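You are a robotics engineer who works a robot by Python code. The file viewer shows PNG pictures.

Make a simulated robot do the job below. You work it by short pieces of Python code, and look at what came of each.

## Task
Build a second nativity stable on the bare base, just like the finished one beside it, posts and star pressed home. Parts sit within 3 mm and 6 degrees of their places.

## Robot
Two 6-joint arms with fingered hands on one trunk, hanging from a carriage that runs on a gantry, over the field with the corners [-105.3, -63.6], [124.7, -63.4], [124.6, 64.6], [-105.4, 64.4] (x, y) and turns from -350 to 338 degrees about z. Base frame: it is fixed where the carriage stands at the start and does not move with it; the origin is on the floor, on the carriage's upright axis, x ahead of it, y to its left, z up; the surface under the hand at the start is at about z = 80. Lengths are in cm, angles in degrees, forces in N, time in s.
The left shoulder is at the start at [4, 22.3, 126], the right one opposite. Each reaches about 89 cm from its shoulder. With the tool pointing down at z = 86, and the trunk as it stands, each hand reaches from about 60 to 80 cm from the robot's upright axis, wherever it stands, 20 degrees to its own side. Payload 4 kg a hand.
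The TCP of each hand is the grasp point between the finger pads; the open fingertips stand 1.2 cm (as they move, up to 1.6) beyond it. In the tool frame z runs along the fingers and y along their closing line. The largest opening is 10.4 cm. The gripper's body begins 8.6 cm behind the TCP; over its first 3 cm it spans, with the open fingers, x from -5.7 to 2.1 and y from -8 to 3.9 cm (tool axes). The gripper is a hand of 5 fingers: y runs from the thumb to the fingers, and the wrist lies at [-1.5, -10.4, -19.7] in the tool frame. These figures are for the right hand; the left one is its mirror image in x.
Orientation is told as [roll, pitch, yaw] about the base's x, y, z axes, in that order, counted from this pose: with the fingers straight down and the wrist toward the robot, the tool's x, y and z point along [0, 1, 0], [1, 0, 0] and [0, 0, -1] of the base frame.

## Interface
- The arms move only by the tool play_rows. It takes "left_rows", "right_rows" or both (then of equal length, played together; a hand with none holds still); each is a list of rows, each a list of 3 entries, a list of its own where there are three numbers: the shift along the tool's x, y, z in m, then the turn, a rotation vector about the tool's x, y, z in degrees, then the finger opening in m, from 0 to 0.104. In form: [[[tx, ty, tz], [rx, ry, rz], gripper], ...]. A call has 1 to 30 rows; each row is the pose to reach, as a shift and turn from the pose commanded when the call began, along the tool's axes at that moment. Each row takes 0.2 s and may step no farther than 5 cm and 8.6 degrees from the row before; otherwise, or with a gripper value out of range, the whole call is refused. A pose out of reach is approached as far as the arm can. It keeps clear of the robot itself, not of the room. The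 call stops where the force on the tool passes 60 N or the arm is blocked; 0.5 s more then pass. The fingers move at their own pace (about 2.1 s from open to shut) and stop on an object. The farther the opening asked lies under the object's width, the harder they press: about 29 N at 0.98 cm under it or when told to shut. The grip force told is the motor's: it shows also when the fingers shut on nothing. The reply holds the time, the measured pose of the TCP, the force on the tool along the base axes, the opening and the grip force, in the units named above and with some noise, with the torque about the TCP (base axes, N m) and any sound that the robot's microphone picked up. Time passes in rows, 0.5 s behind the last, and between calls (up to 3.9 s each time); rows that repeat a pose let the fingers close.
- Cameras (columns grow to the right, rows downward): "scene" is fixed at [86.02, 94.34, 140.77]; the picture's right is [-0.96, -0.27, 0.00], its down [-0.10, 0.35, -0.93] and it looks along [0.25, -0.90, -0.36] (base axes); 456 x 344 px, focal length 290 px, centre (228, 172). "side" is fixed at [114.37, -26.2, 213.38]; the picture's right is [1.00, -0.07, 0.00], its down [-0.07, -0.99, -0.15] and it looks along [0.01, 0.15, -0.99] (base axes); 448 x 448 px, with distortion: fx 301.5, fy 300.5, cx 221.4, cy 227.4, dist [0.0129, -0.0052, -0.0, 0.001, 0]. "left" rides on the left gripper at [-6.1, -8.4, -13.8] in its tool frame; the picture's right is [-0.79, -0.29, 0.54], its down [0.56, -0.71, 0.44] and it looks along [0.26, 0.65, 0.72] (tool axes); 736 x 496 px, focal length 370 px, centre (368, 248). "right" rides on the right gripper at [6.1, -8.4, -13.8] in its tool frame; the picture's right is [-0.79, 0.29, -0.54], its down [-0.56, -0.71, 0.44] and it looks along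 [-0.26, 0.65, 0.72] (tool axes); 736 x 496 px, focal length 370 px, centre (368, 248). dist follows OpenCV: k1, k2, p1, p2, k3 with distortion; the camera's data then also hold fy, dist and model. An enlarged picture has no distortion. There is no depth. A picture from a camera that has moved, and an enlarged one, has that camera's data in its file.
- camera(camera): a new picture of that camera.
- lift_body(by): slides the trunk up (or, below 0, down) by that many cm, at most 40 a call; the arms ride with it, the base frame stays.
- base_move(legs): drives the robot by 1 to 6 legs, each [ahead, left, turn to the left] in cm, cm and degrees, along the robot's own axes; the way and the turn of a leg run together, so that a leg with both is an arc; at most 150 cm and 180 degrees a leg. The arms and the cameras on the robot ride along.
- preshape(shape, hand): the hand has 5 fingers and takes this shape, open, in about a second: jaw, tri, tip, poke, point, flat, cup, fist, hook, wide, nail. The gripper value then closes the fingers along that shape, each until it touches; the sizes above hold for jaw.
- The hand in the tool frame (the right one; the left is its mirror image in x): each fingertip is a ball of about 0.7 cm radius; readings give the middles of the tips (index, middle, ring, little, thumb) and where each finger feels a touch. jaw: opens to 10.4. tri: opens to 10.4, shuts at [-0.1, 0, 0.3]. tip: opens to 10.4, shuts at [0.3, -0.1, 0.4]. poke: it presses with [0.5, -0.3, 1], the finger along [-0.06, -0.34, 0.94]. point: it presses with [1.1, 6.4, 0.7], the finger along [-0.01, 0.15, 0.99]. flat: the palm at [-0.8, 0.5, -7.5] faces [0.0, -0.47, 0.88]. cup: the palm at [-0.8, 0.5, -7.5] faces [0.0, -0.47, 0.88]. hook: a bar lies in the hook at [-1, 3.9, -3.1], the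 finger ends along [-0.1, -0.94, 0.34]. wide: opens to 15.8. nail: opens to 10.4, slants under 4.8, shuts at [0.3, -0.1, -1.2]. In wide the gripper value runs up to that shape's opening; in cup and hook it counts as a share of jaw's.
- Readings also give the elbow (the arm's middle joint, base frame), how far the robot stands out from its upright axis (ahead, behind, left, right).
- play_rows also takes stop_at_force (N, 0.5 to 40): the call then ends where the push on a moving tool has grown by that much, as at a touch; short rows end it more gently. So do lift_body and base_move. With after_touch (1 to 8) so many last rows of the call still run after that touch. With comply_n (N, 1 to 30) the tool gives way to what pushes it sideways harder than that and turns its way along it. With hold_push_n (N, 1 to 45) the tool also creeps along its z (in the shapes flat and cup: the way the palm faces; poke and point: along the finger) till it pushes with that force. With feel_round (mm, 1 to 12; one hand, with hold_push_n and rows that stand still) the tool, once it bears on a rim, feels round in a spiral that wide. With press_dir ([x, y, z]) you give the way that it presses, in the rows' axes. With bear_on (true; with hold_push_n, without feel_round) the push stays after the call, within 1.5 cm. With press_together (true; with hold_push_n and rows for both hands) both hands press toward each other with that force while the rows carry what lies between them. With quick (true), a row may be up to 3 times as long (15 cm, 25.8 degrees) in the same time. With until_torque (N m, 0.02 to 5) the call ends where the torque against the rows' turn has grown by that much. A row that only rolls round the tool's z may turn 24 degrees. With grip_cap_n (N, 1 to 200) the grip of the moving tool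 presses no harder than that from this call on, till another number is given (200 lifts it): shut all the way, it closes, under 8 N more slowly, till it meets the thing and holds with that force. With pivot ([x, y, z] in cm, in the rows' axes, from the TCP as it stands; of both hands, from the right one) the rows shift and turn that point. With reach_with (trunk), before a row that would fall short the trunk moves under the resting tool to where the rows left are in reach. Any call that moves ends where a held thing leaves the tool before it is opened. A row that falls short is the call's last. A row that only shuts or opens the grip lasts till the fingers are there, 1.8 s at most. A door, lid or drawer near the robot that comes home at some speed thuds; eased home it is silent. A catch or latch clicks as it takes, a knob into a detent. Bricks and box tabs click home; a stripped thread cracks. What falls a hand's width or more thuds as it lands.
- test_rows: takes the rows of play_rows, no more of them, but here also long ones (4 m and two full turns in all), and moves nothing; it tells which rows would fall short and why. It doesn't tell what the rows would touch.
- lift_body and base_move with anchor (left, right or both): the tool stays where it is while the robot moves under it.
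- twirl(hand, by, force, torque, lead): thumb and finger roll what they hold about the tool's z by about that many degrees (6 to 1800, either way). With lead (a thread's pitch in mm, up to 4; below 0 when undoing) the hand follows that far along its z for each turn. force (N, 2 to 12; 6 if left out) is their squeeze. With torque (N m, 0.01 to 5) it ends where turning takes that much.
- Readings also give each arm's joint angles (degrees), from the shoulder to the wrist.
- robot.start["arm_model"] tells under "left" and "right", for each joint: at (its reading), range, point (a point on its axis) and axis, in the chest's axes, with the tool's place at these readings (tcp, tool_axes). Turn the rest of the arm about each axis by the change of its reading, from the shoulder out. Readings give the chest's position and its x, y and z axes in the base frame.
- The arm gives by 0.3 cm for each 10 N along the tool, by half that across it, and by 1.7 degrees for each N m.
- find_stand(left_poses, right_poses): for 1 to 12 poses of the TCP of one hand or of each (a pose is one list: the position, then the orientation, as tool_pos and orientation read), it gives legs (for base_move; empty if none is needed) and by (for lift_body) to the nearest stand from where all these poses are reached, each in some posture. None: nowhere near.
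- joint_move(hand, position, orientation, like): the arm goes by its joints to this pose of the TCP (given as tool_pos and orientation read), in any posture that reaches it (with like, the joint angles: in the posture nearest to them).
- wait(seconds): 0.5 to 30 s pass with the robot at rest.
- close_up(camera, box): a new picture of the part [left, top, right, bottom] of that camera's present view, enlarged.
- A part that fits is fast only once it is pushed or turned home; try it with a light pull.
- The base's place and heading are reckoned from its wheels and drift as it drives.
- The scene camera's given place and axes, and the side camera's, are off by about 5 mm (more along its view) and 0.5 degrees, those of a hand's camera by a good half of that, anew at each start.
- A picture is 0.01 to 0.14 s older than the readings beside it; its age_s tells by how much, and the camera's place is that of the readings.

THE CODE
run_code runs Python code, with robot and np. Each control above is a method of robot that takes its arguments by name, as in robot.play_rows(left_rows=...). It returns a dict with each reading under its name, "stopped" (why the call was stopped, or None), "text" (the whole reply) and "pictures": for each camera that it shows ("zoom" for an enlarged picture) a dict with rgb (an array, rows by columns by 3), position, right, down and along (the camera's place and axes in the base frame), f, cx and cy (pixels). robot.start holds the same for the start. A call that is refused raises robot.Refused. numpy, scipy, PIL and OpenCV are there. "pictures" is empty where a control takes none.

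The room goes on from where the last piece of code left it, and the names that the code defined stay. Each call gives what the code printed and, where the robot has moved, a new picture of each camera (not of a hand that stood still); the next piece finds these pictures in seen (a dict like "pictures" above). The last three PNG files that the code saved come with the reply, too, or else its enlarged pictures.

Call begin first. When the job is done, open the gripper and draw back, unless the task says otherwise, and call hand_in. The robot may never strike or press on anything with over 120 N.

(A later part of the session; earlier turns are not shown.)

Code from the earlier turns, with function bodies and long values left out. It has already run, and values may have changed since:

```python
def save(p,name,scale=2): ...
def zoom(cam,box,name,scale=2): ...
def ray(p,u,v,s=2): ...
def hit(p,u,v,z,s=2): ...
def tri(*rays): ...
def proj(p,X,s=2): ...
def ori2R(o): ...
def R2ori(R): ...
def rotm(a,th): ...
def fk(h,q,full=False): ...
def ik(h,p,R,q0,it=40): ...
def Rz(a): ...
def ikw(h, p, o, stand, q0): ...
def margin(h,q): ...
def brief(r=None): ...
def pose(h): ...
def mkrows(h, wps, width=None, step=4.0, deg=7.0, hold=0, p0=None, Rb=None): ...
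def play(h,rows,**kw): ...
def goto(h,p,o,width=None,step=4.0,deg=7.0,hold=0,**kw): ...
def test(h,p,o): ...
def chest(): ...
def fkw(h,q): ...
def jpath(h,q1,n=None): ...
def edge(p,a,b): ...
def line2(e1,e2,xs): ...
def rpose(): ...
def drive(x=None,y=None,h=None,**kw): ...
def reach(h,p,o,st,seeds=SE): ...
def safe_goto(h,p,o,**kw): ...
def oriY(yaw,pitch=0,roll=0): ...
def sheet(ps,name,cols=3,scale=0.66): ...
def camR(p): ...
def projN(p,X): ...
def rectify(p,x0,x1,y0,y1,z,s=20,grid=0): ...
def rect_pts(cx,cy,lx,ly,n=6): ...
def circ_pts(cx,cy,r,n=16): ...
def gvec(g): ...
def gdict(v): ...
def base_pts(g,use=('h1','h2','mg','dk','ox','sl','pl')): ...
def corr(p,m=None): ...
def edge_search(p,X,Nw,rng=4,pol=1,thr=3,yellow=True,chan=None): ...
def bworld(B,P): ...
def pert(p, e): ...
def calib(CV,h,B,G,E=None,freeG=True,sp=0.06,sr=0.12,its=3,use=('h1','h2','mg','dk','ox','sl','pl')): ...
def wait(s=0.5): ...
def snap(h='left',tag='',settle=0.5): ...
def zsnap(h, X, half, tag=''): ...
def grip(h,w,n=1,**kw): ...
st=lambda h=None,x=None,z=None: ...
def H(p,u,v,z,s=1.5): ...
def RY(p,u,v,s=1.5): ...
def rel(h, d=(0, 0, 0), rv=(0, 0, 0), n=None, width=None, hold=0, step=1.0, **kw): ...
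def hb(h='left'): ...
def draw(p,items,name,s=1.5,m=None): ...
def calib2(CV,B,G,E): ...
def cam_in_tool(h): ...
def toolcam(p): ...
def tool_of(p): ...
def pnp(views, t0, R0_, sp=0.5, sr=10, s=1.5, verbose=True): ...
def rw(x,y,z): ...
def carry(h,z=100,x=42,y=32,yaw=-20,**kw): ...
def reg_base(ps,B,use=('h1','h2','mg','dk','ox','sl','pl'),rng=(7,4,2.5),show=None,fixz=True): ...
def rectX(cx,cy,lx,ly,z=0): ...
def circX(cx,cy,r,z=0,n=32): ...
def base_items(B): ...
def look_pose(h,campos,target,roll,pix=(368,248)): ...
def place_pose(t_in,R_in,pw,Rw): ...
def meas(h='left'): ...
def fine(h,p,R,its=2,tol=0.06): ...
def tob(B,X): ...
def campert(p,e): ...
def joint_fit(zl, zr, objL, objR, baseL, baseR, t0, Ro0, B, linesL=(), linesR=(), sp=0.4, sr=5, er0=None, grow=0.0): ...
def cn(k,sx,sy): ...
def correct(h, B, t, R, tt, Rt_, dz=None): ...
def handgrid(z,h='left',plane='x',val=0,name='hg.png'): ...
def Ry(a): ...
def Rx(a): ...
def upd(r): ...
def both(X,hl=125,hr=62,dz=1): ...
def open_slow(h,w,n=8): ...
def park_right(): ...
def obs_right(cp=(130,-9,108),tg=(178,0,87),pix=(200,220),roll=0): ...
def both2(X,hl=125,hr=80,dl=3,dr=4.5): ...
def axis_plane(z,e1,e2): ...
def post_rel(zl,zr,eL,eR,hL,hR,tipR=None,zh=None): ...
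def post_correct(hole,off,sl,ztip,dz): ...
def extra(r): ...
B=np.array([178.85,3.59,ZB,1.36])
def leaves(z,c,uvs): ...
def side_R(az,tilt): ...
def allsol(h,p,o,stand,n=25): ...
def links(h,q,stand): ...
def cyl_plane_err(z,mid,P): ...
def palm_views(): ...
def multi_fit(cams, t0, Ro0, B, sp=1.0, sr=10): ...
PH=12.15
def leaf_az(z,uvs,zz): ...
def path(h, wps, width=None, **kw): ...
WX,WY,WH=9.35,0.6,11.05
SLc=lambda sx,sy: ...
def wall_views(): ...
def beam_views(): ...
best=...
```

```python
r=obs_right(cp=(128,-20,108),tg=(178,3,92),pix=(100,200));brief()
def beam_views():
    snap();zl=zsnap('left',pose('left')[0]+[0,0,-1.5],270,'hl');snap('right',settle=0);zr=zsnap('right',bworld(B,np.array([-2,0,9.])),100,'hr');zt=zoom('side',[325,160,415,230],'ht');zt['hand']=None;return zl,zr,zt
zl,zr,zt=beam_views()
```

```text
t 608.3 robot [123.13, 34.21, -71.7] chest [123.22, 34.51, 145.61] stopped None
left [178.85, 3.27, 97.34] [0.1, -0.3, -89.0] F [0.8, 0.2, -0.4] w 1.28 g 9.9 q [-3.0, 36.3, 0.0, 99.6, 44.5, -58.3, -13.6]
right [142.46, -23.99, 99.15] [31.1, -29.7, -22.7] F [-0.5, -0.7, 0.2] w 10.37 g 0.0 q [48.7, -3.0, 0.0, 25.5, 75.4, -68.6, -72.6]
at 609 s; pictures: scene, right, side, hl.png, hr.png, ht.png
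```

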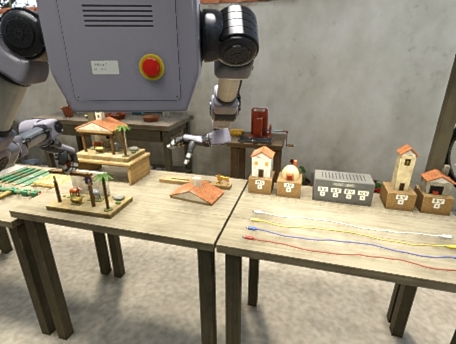

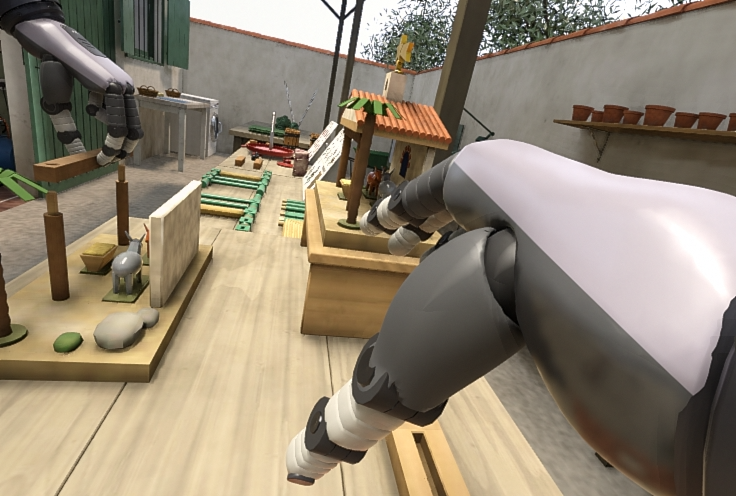

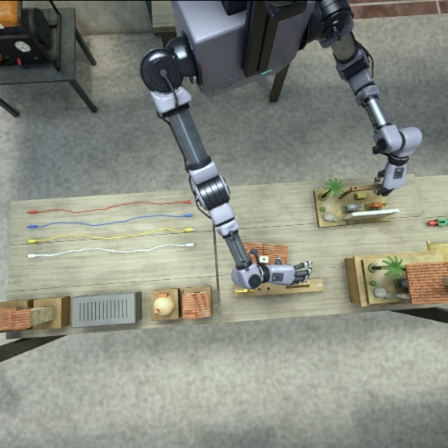

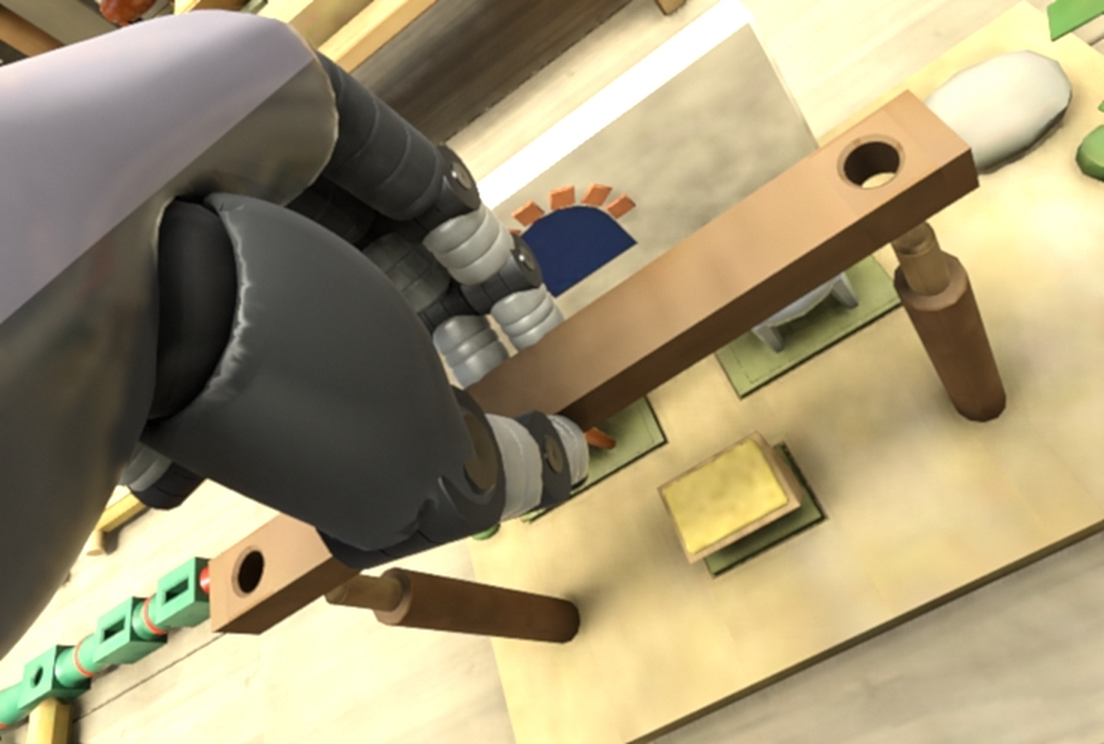

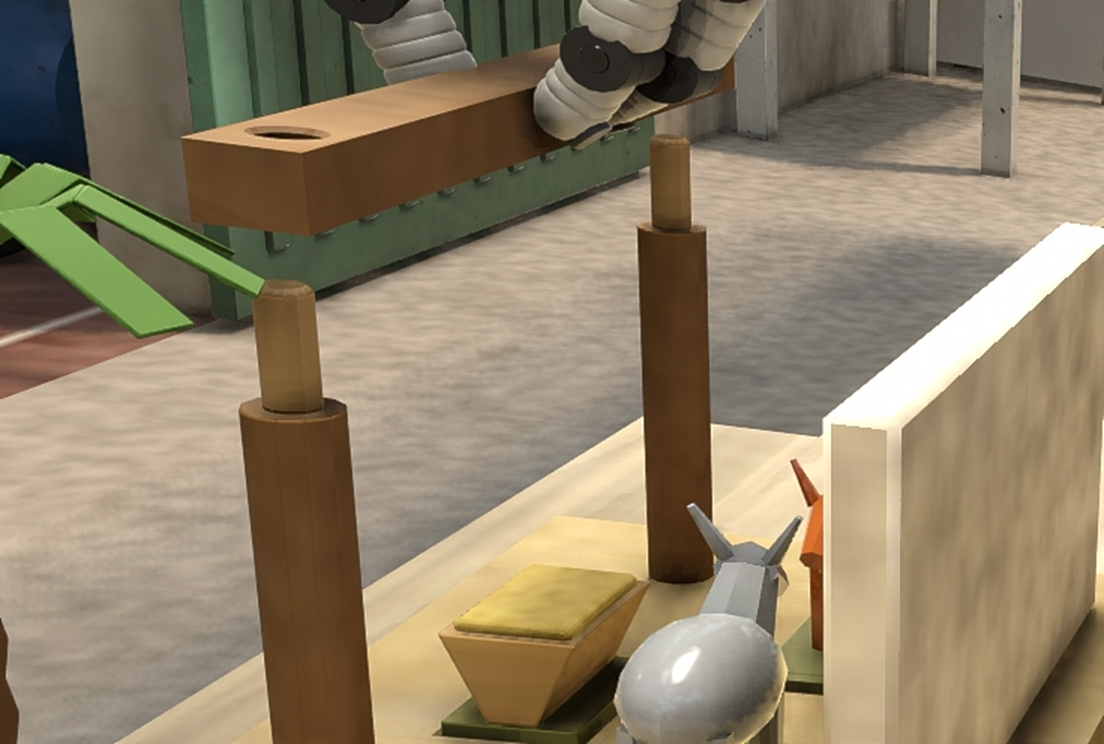

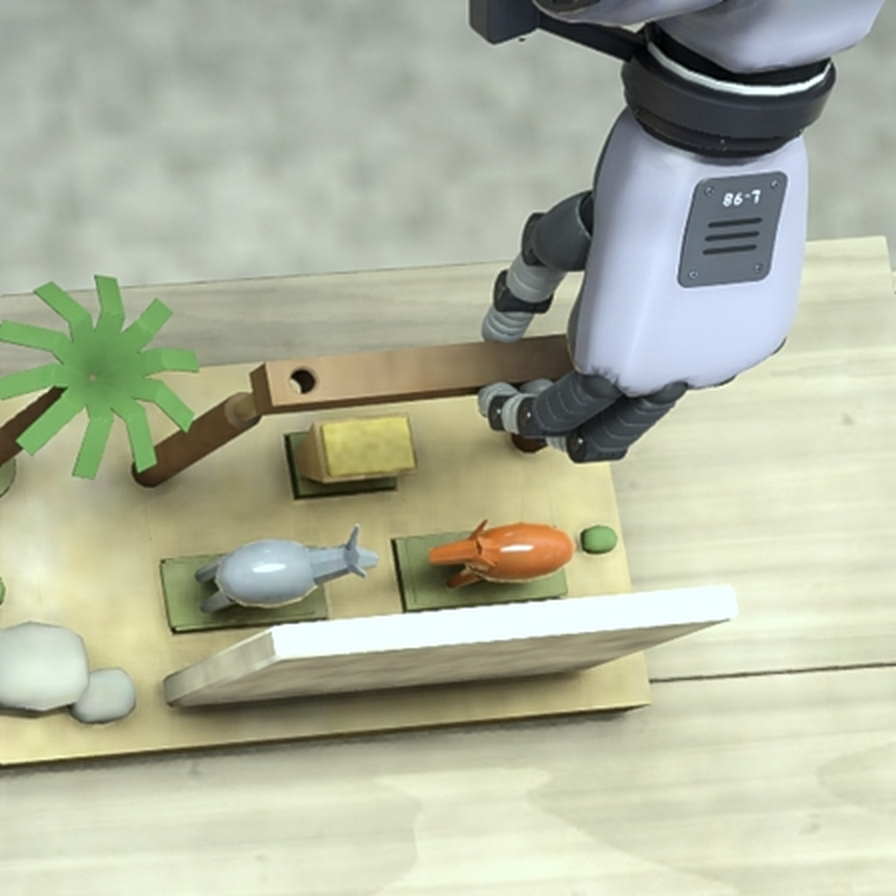

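```python
BL,BW,BH=10.0,0.9,1.3;SH=9.8
objL=[((-8.63,0,BH),(871,162)),((8.63,0,BH),(248,571)),((-BL,-BW,BH),(907,89)),((-BL,BW,BH),(971,150)),((-BL,BW,0),(978,186)),((BL,-BW,BH),(210,561)),((BL,BW,BH),(212,632)),((BL,BW,0),(259,634))]
baseL=[((-8.63,0,SH),(930,280)),((-8.63,0,0),(980,398)),((8.63,0,SH),(391,596)),((8.63,0,PH),(336,591)),((8.63,0,0),(562,620)),(cn('mg',-1,1),(827,519)),(cn('mg',1,1),(713,578)),(cn('mg',-1,-1),(785,439)),(cn('dk',1,1),(743,398)),(cn('ox',-1,1),(667,442))]
objR=[((-8.63,0,BH),(288,132)),((-BL,BW,BH),(181,138)),((-BL,-BW,BH),(303,153)),((-BL,BW,0),(191,222)),((-BL,-BW,0),(310,235)),((BL,-BW,0),(735,86))]
baseR=[((-8.63,0,PH),(284,287)),((-8.63,0,SH),(293,408)),((8.63,0,PH),(670,139)),((8.63,0,SH),(672,227)),((8.63,0,0),(681,574)),((-WX,-9.45,WH),(824,423)),((-WX,-10.65,WH),(900,430))]
cams=[dict(z=zl,obj=objL,base=baseL,sd=(0.15,0.25)),dict(z=zr,obj=objR,base=baseR,sd=(0.5,0.5))]
t,R,x=multi_fit(cams,np.array([0,0,14.2]),np.eye(3),B)
print(t+R@[-8.63,0,0],t+R@[8.63,0,0])
```

```text
res [ 1.  1.  2.  0.  1.  2. -0. -0.  0. -2.  1. -0.  2.  0. -3.  0.  0. -1. -1. -1.  1.  0. -1. -3. -1.  1.  3. -1. -2.  2. -2. -2. -4.  3.  2. -0. -0.
  5.  1.  4. -1.  3.  0. -7.  0. -6.  1. -3. -3.  1. -1.  1. -1.  3. -0.  2.  0. -4.  6. -0. -3.  1.]
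cams [[ 0.25  0.02  0.35 -0.02 -0.12  0.16]
 [-0.18  0.59  0.18  0.24 -0.24  0.16]]
obj [ 0.08 -0.25 13.68] rot [-1.27  0.13  0.39] sd [0.03 0.02 0.03 0.69 0.15 0.13]
[-8.55 -0.31 13.7 ] [ 8.71 -0.19 13.66]
at 609 s; pictures: none, as the robot has not moved
```

```python
r=correct('left',B,t,R,[0,0,0],np.eye(3),dz=0)
r=rel('left',[0,0,-1.1],step=0.25,stop_at_force=2.5);brief()
zl,zr,zt=beam_views()
```

```text
t 610.8 robot [123.13, 34.2, -71.7] chest [123.22, 34.48, 145.61] stopped None
left [178.67, 3.56, 96.14] [0.0, 1.0, -89.6] F [0.0, -0.2, 0.3] w 1.28 g 10.1 q [-2.1, 34.8, 0.0, 97.8, 43.9, -59.3, -15.5]
right [142.51, -23.96, 99.26] [31.1, -29.7, -22.6] F [-0.3, 0.0, -0.2] w 10.37 g 0.0 q [48.9, -3.0, 0.0, 25.1, 75.5, -68.5, -72.8]
at 611 s; pictures: scene, left, side, hl.png, hr.png, ht.png
```

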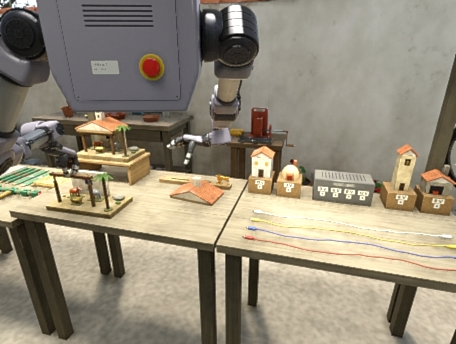

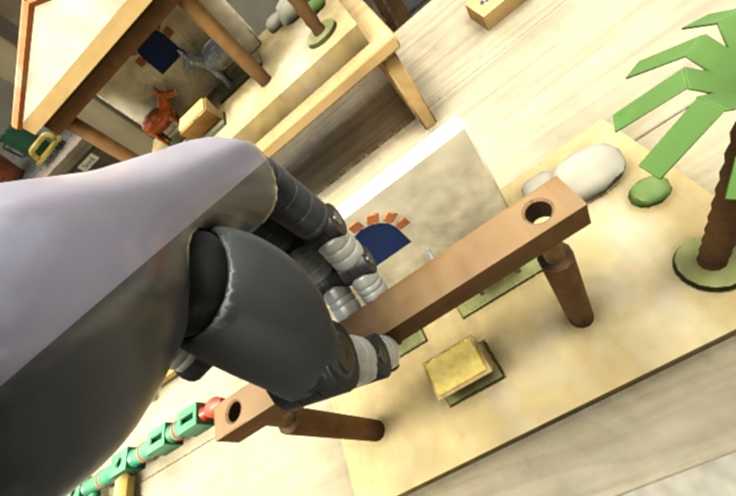

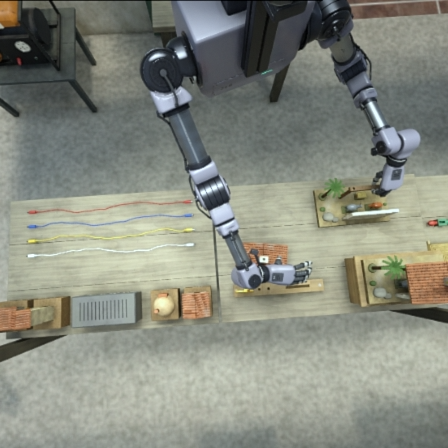

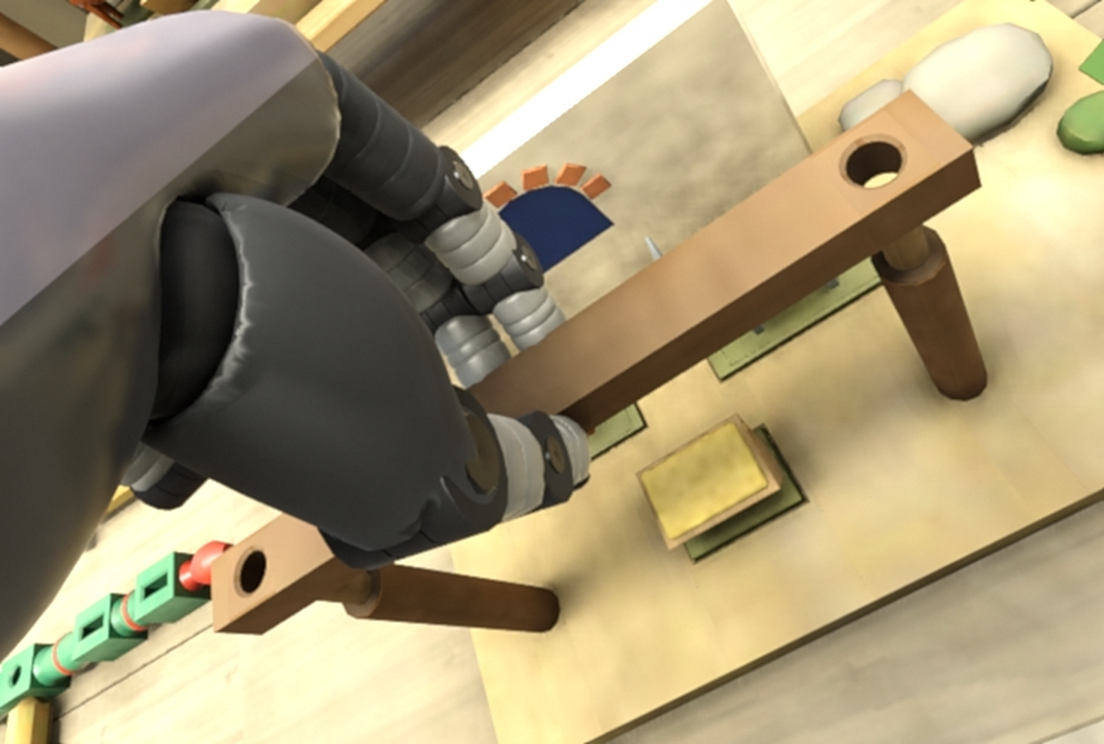

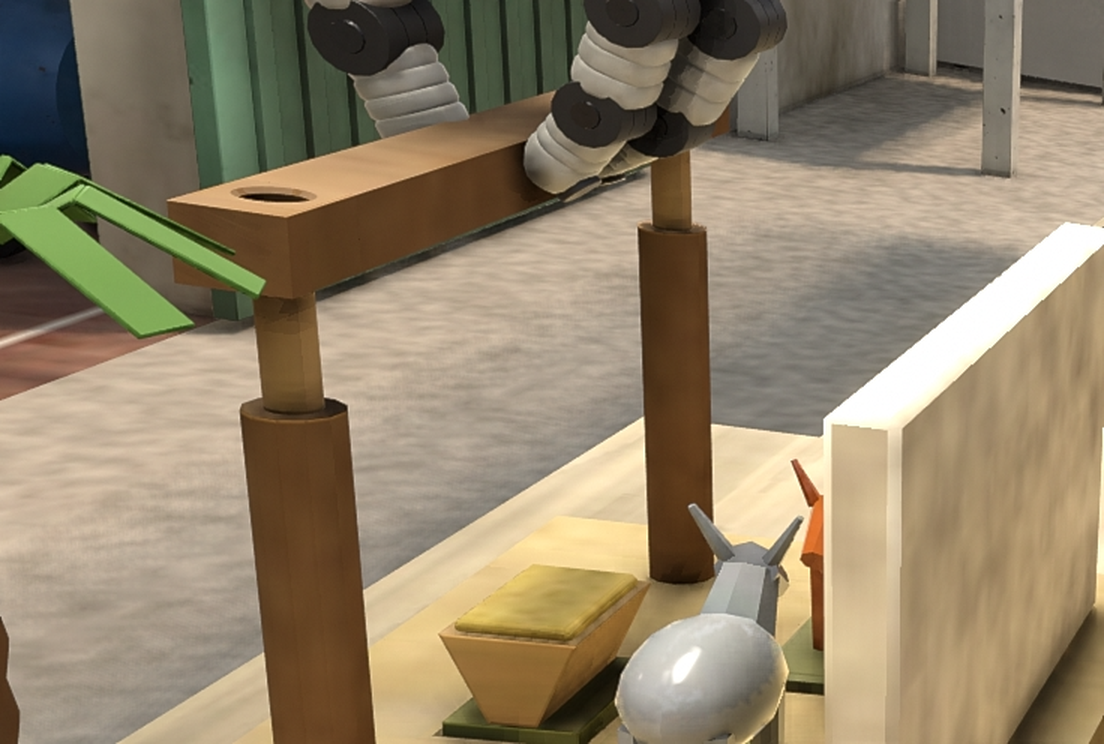

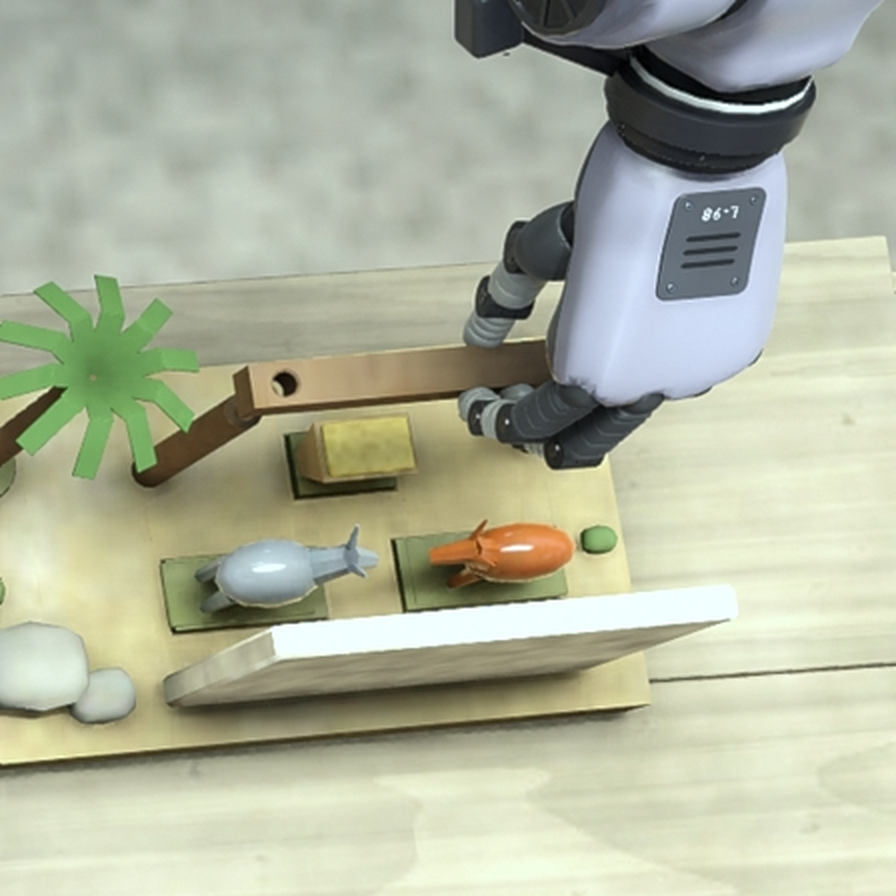

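```python
objL=[((-8.63,0,BH),(874,162)),((8.63,0,BH),(251,571)),((-BL,-BW,BH),(910,89)),((-BL,BW,BH),(974,150)),((-BL,BW,0),(981,186)),((BL,-BW,BH),(212,561)),((BL,BW,BH),(214,632)),((BL,BW,0),(262,634))]
baseL=[((-8.63,0,SH),(909,254)),((-8.63,0,0),(961,377)),((8.63,0,SH),(360,590)),((8.63,0,0),(541,611)),(cn('mg',-1,1),(809,502)),(cn('mg',1,1),(693,563)),(cn('mg',-1,-1),(765,422)),(cn('dk',1,1),(720,383)),(cn('ox',-1,1),(647,426))]
objR=[((-8.63,0,BH),(274,194)),((-BL,BW,BH),(167,199)),((-BL,-BW,BH),(289,217)),((-BL,BW,0),(176,283)),((-BL,-BW,0),(295,299)),((BL,-BW,0),(729,132))]
cams=[dict(z=zl,obj=objL,base=baseL,sd=(0.15,0.25)),dict(z=zr,obj=objR,base=baseR,sd=(0.5,0.5))]
t,R,x=multi_fit(cams,np.array([0,0,12.5]),np.eye(3),B)
print(t+R@[-8.63,0,0],t+R@[8.63,0,0])
```

```text
res [ 0.  1.  1.  0.  0.  2. -0. -0.  0. -2.  2. -0.  3.  0. -3.  0.  0. -0. -0. -0.  1. -1. -1. -1.  1. -0. -2.  3. -2. -2. -1.  1.  1.  1.  1.  5.  1.
  5. -1.  3. -0. -6. -1. -7.  1. -2. -3.  1. -1.  0. -0.  3. -0.  2. -0. -4.  6. -0. -3.  1.]
cams [[ 0.12  0.07  0.31 -0.03 -0.13  0.05]
 [-0.2   0.58  0.18  0.27 -0.19  0.11]]
obj [-0.08 -0.07 12.49] rot [-0.12  0.35 -0.02] sd [0.03 0.03 0.03 0.7  0.16 0.13]
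[-8.71 -0.07 12.55] [ 8.55 -0.08 12.44]
at 611 s; pictures: none, as the robot has not moved
```

```python
r=correct('left',B,t,R,[0,0,0],np.eye(3),dz=0);z0=pose('left')[0][2];print(pose('left')[0])
r=rel('left',[0,0,-1.3],step=0.1,hold=1,stop_at_force=3);extra(r);brief();print('down',z0-pose('left')[0][2])
zl,zr,zt=beam_views();print([l for l in wait(0.6)['text'].split('\n') if 'left_mean' in l])
```

```text
[178.75   3.78  96.3 ]
t 614.7 robot [123.13, 34.2, -71.7] chest [123.23, 34.48, 145.61] stopped None
left [178.67, 3.64, 94.87] [0.5, 1.2, -89.5] F [0.5, -0.1, 0.7] w 1.43 g 10.1 q [-2.0, 33.5, 0.0, 95.9, 42.9, -58.2, -17.1]
right [142.51, -23.96, 99.25] [31.1, -29.7, -22.6] F [0.0, 0.0, -0.2] w 10.37 g 0.1 q [48.9, -3.0, 0.0, 25.1, 75.5, -68.5, -72.8]
down 1.4299999999999926
['left_mean force: [0.37, 0.14, -0.11]']
at 616 s; pictures: scene, left, side, hl.png, hr.png, ht.png
```

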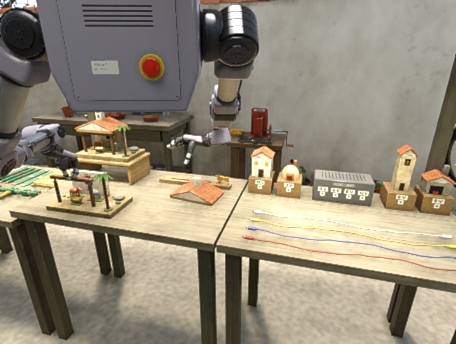

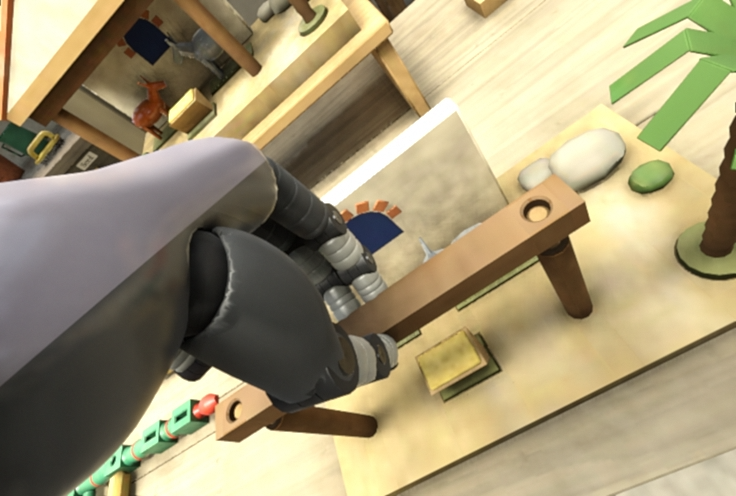

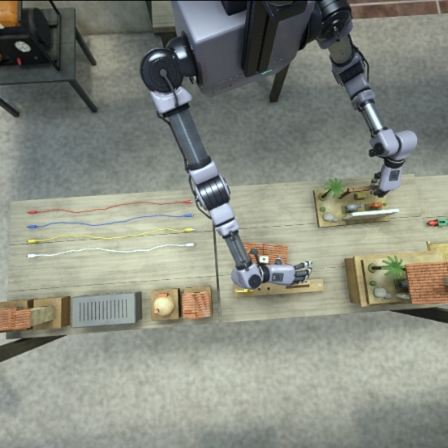

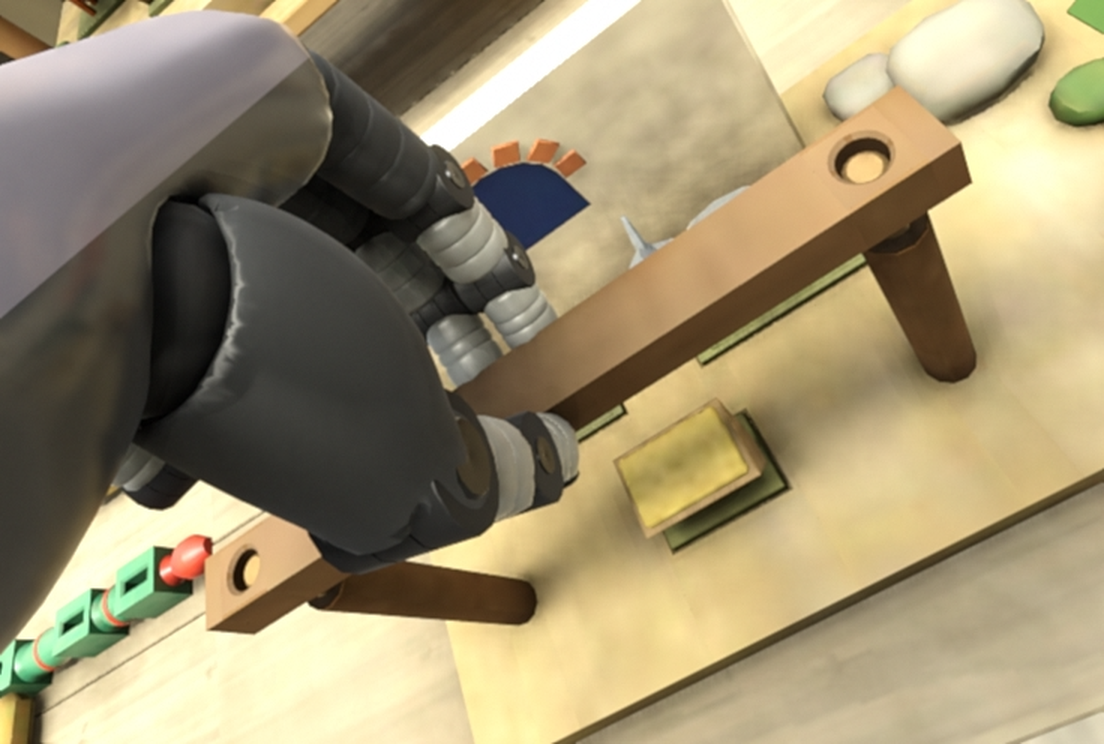

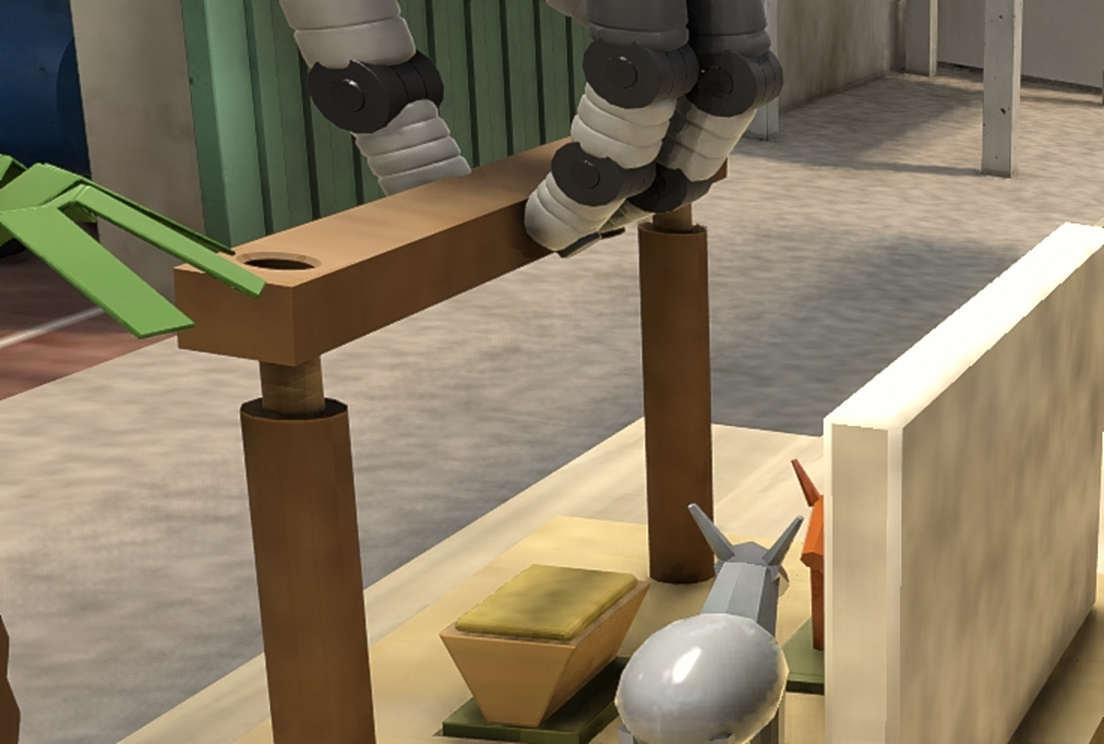

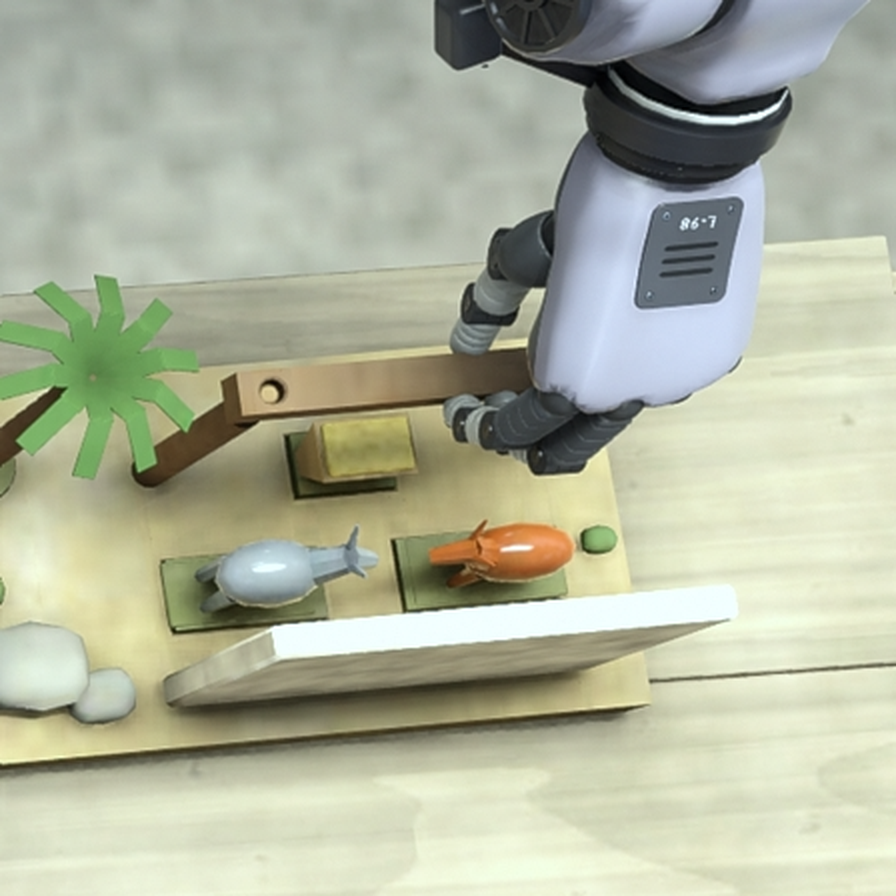

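```python
z0=pose('left')[0][2]
r=rel('left',[0,0,-1.7],step=0.12,hold=1,stop_at_force=4);extra(r);brief();print('down',z0-pose('left')[0][2])
zl,zr,zt=beam_views();print([l for l in wait(0.6)['text'].split('\n') if 'left_mean' in l])
```

```text
STOPPED: stopped in row 15 (left hand): the force on the tool changed by as much as was asked; the commanded pose now lies on the row's line, as far along as the tool got
t 619.3 robot [123.13, 34.2, -71.7] chest [123.23, 34.48, 145.61] stopped stopped in row 15 (left hand): the force on the tool changed by as much as was asked; the commanded pose now lies on the row's line, as far along as the tool got
left [178.63, 3.58, 93.61] [0.5, 1.2, -89.5] F [-0.4, 0.3, 0.2] w 1.44 g 9.4 q [-1.5, 32.1, 0.0, 93.6, 42.6, -57.1, -19.0]
right [142.52, -23.95, 99.25] [31.1, -29.7, -22.6] F [0.1, -0.1, 0.0] w 10.37 g 0.1 q [48.9, -3.0, 0.0, 25.1, 75.5, -68.5, -72.9]
down 1.269999999999996
['left_mean force: [-0.38, 0.1, 1.28]']
at 620 s; pictures: scene, left, side, hl.png, hr.png, ht.png
```

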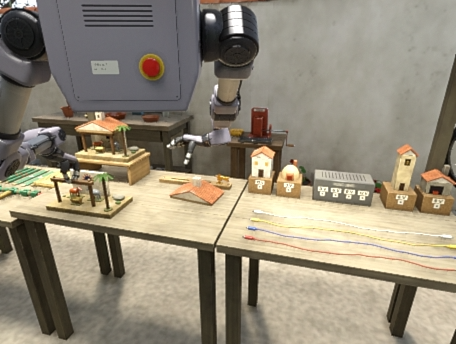

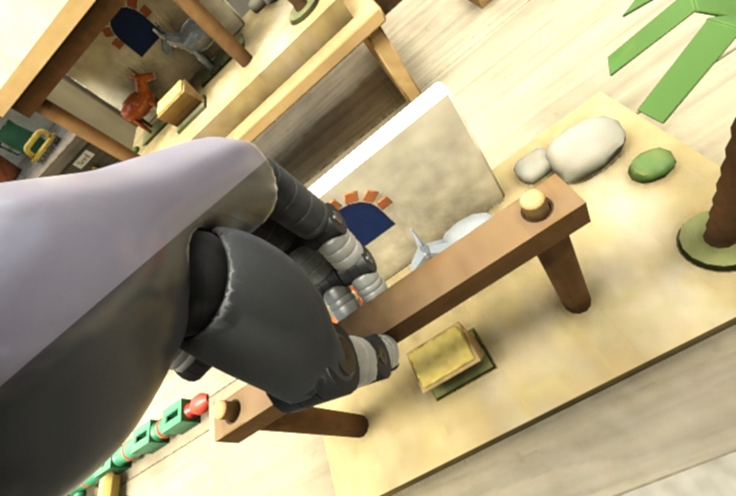

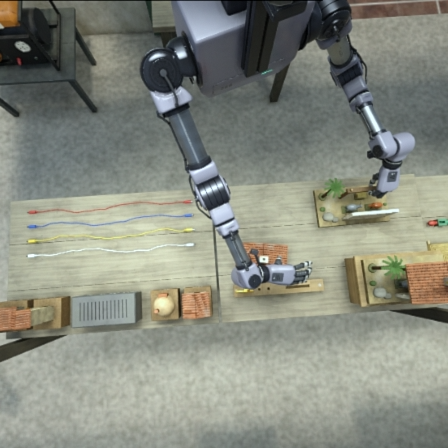

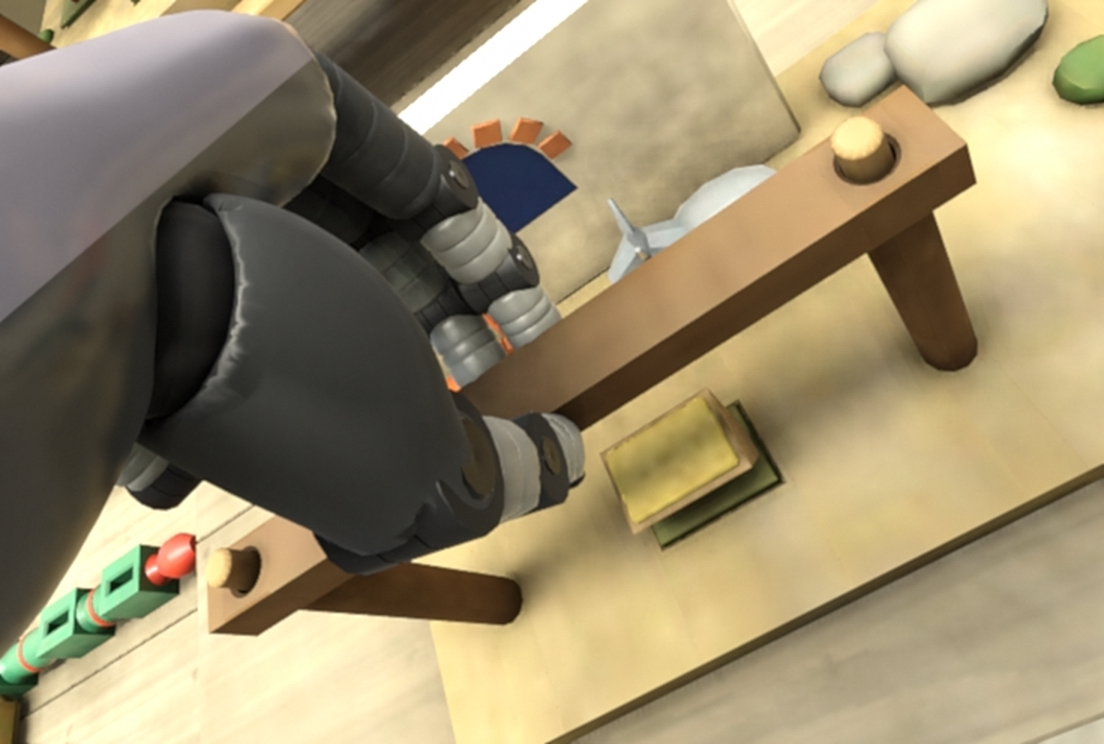

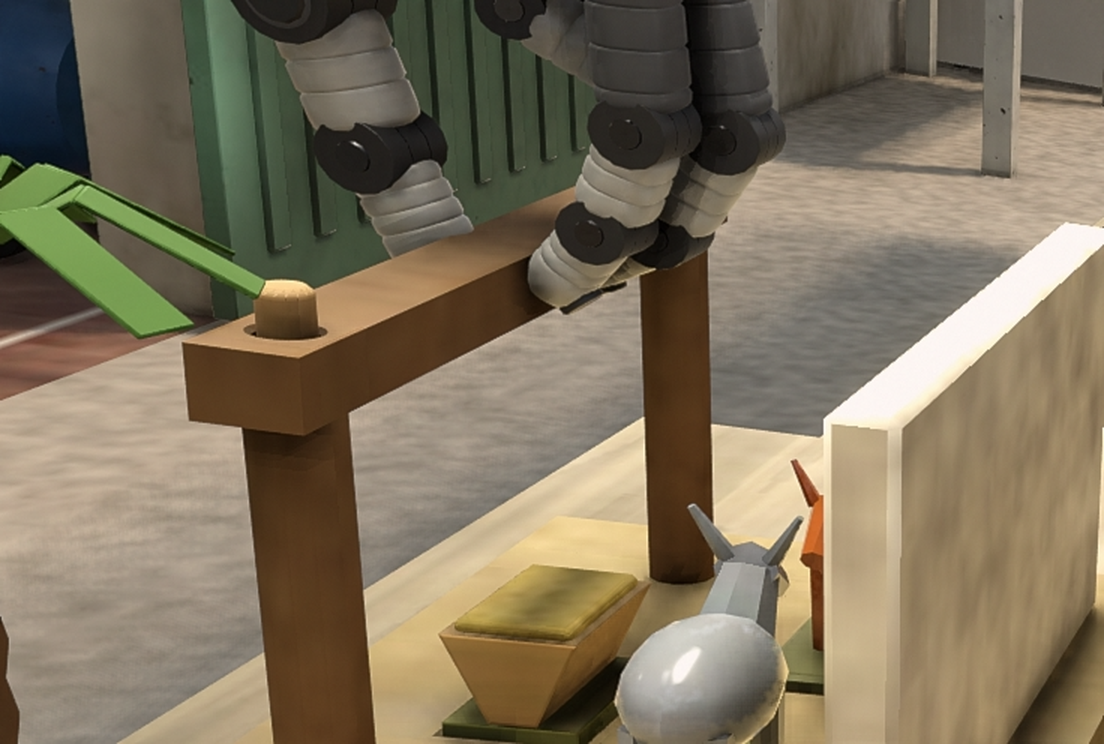

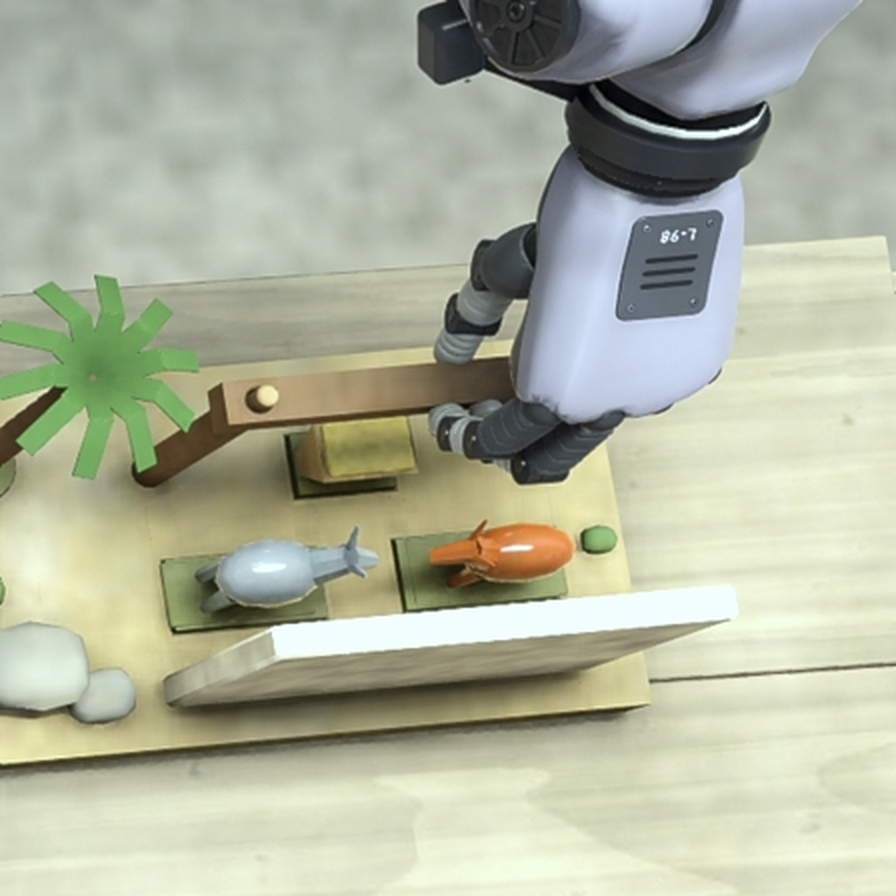

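```python
r=open_slow('left',0.04);extra(r)
r=rel('left',[0,0,6],step=1.0,stop_at_force=4)
r=safe_goto('left',[184,0,106],[0,0,-88.6]);brief()
snap('right',settle=0.5);zr=zsnap('right',bworld(B,np.array([-2,-3,9.])),100,'hr');zm=zsnap('right',[185,-33,108],100,'hm')
zt=zoom('side',[365,235,448,318],'ht')
```

```text
t 627.9 robot [123.13, 34.2, -71.7] chest [123.23, 34.49, 145.61] stopped None
left [183.99, -0.23, 106.2] [-0.2, 0.3, -88.8] F [-0.6, -0.4, -0.3] w 3.99 g 0.0 q [9.7, 42.5, 0.0, 96.5, 51.6, -68.6, -13.0]
right [142.52, -23.94, 99.24] [31.1, -29.7, -22.6] F [-0.3, 0.0, -0.2] w 10.37 g 0.0 q [48.9, -3.0, 0.0, 25.1, 75.5, -68.5, -72.9]
at 628 s; pictures: scene, left, side, hr.png, hm.png, ht.png
```

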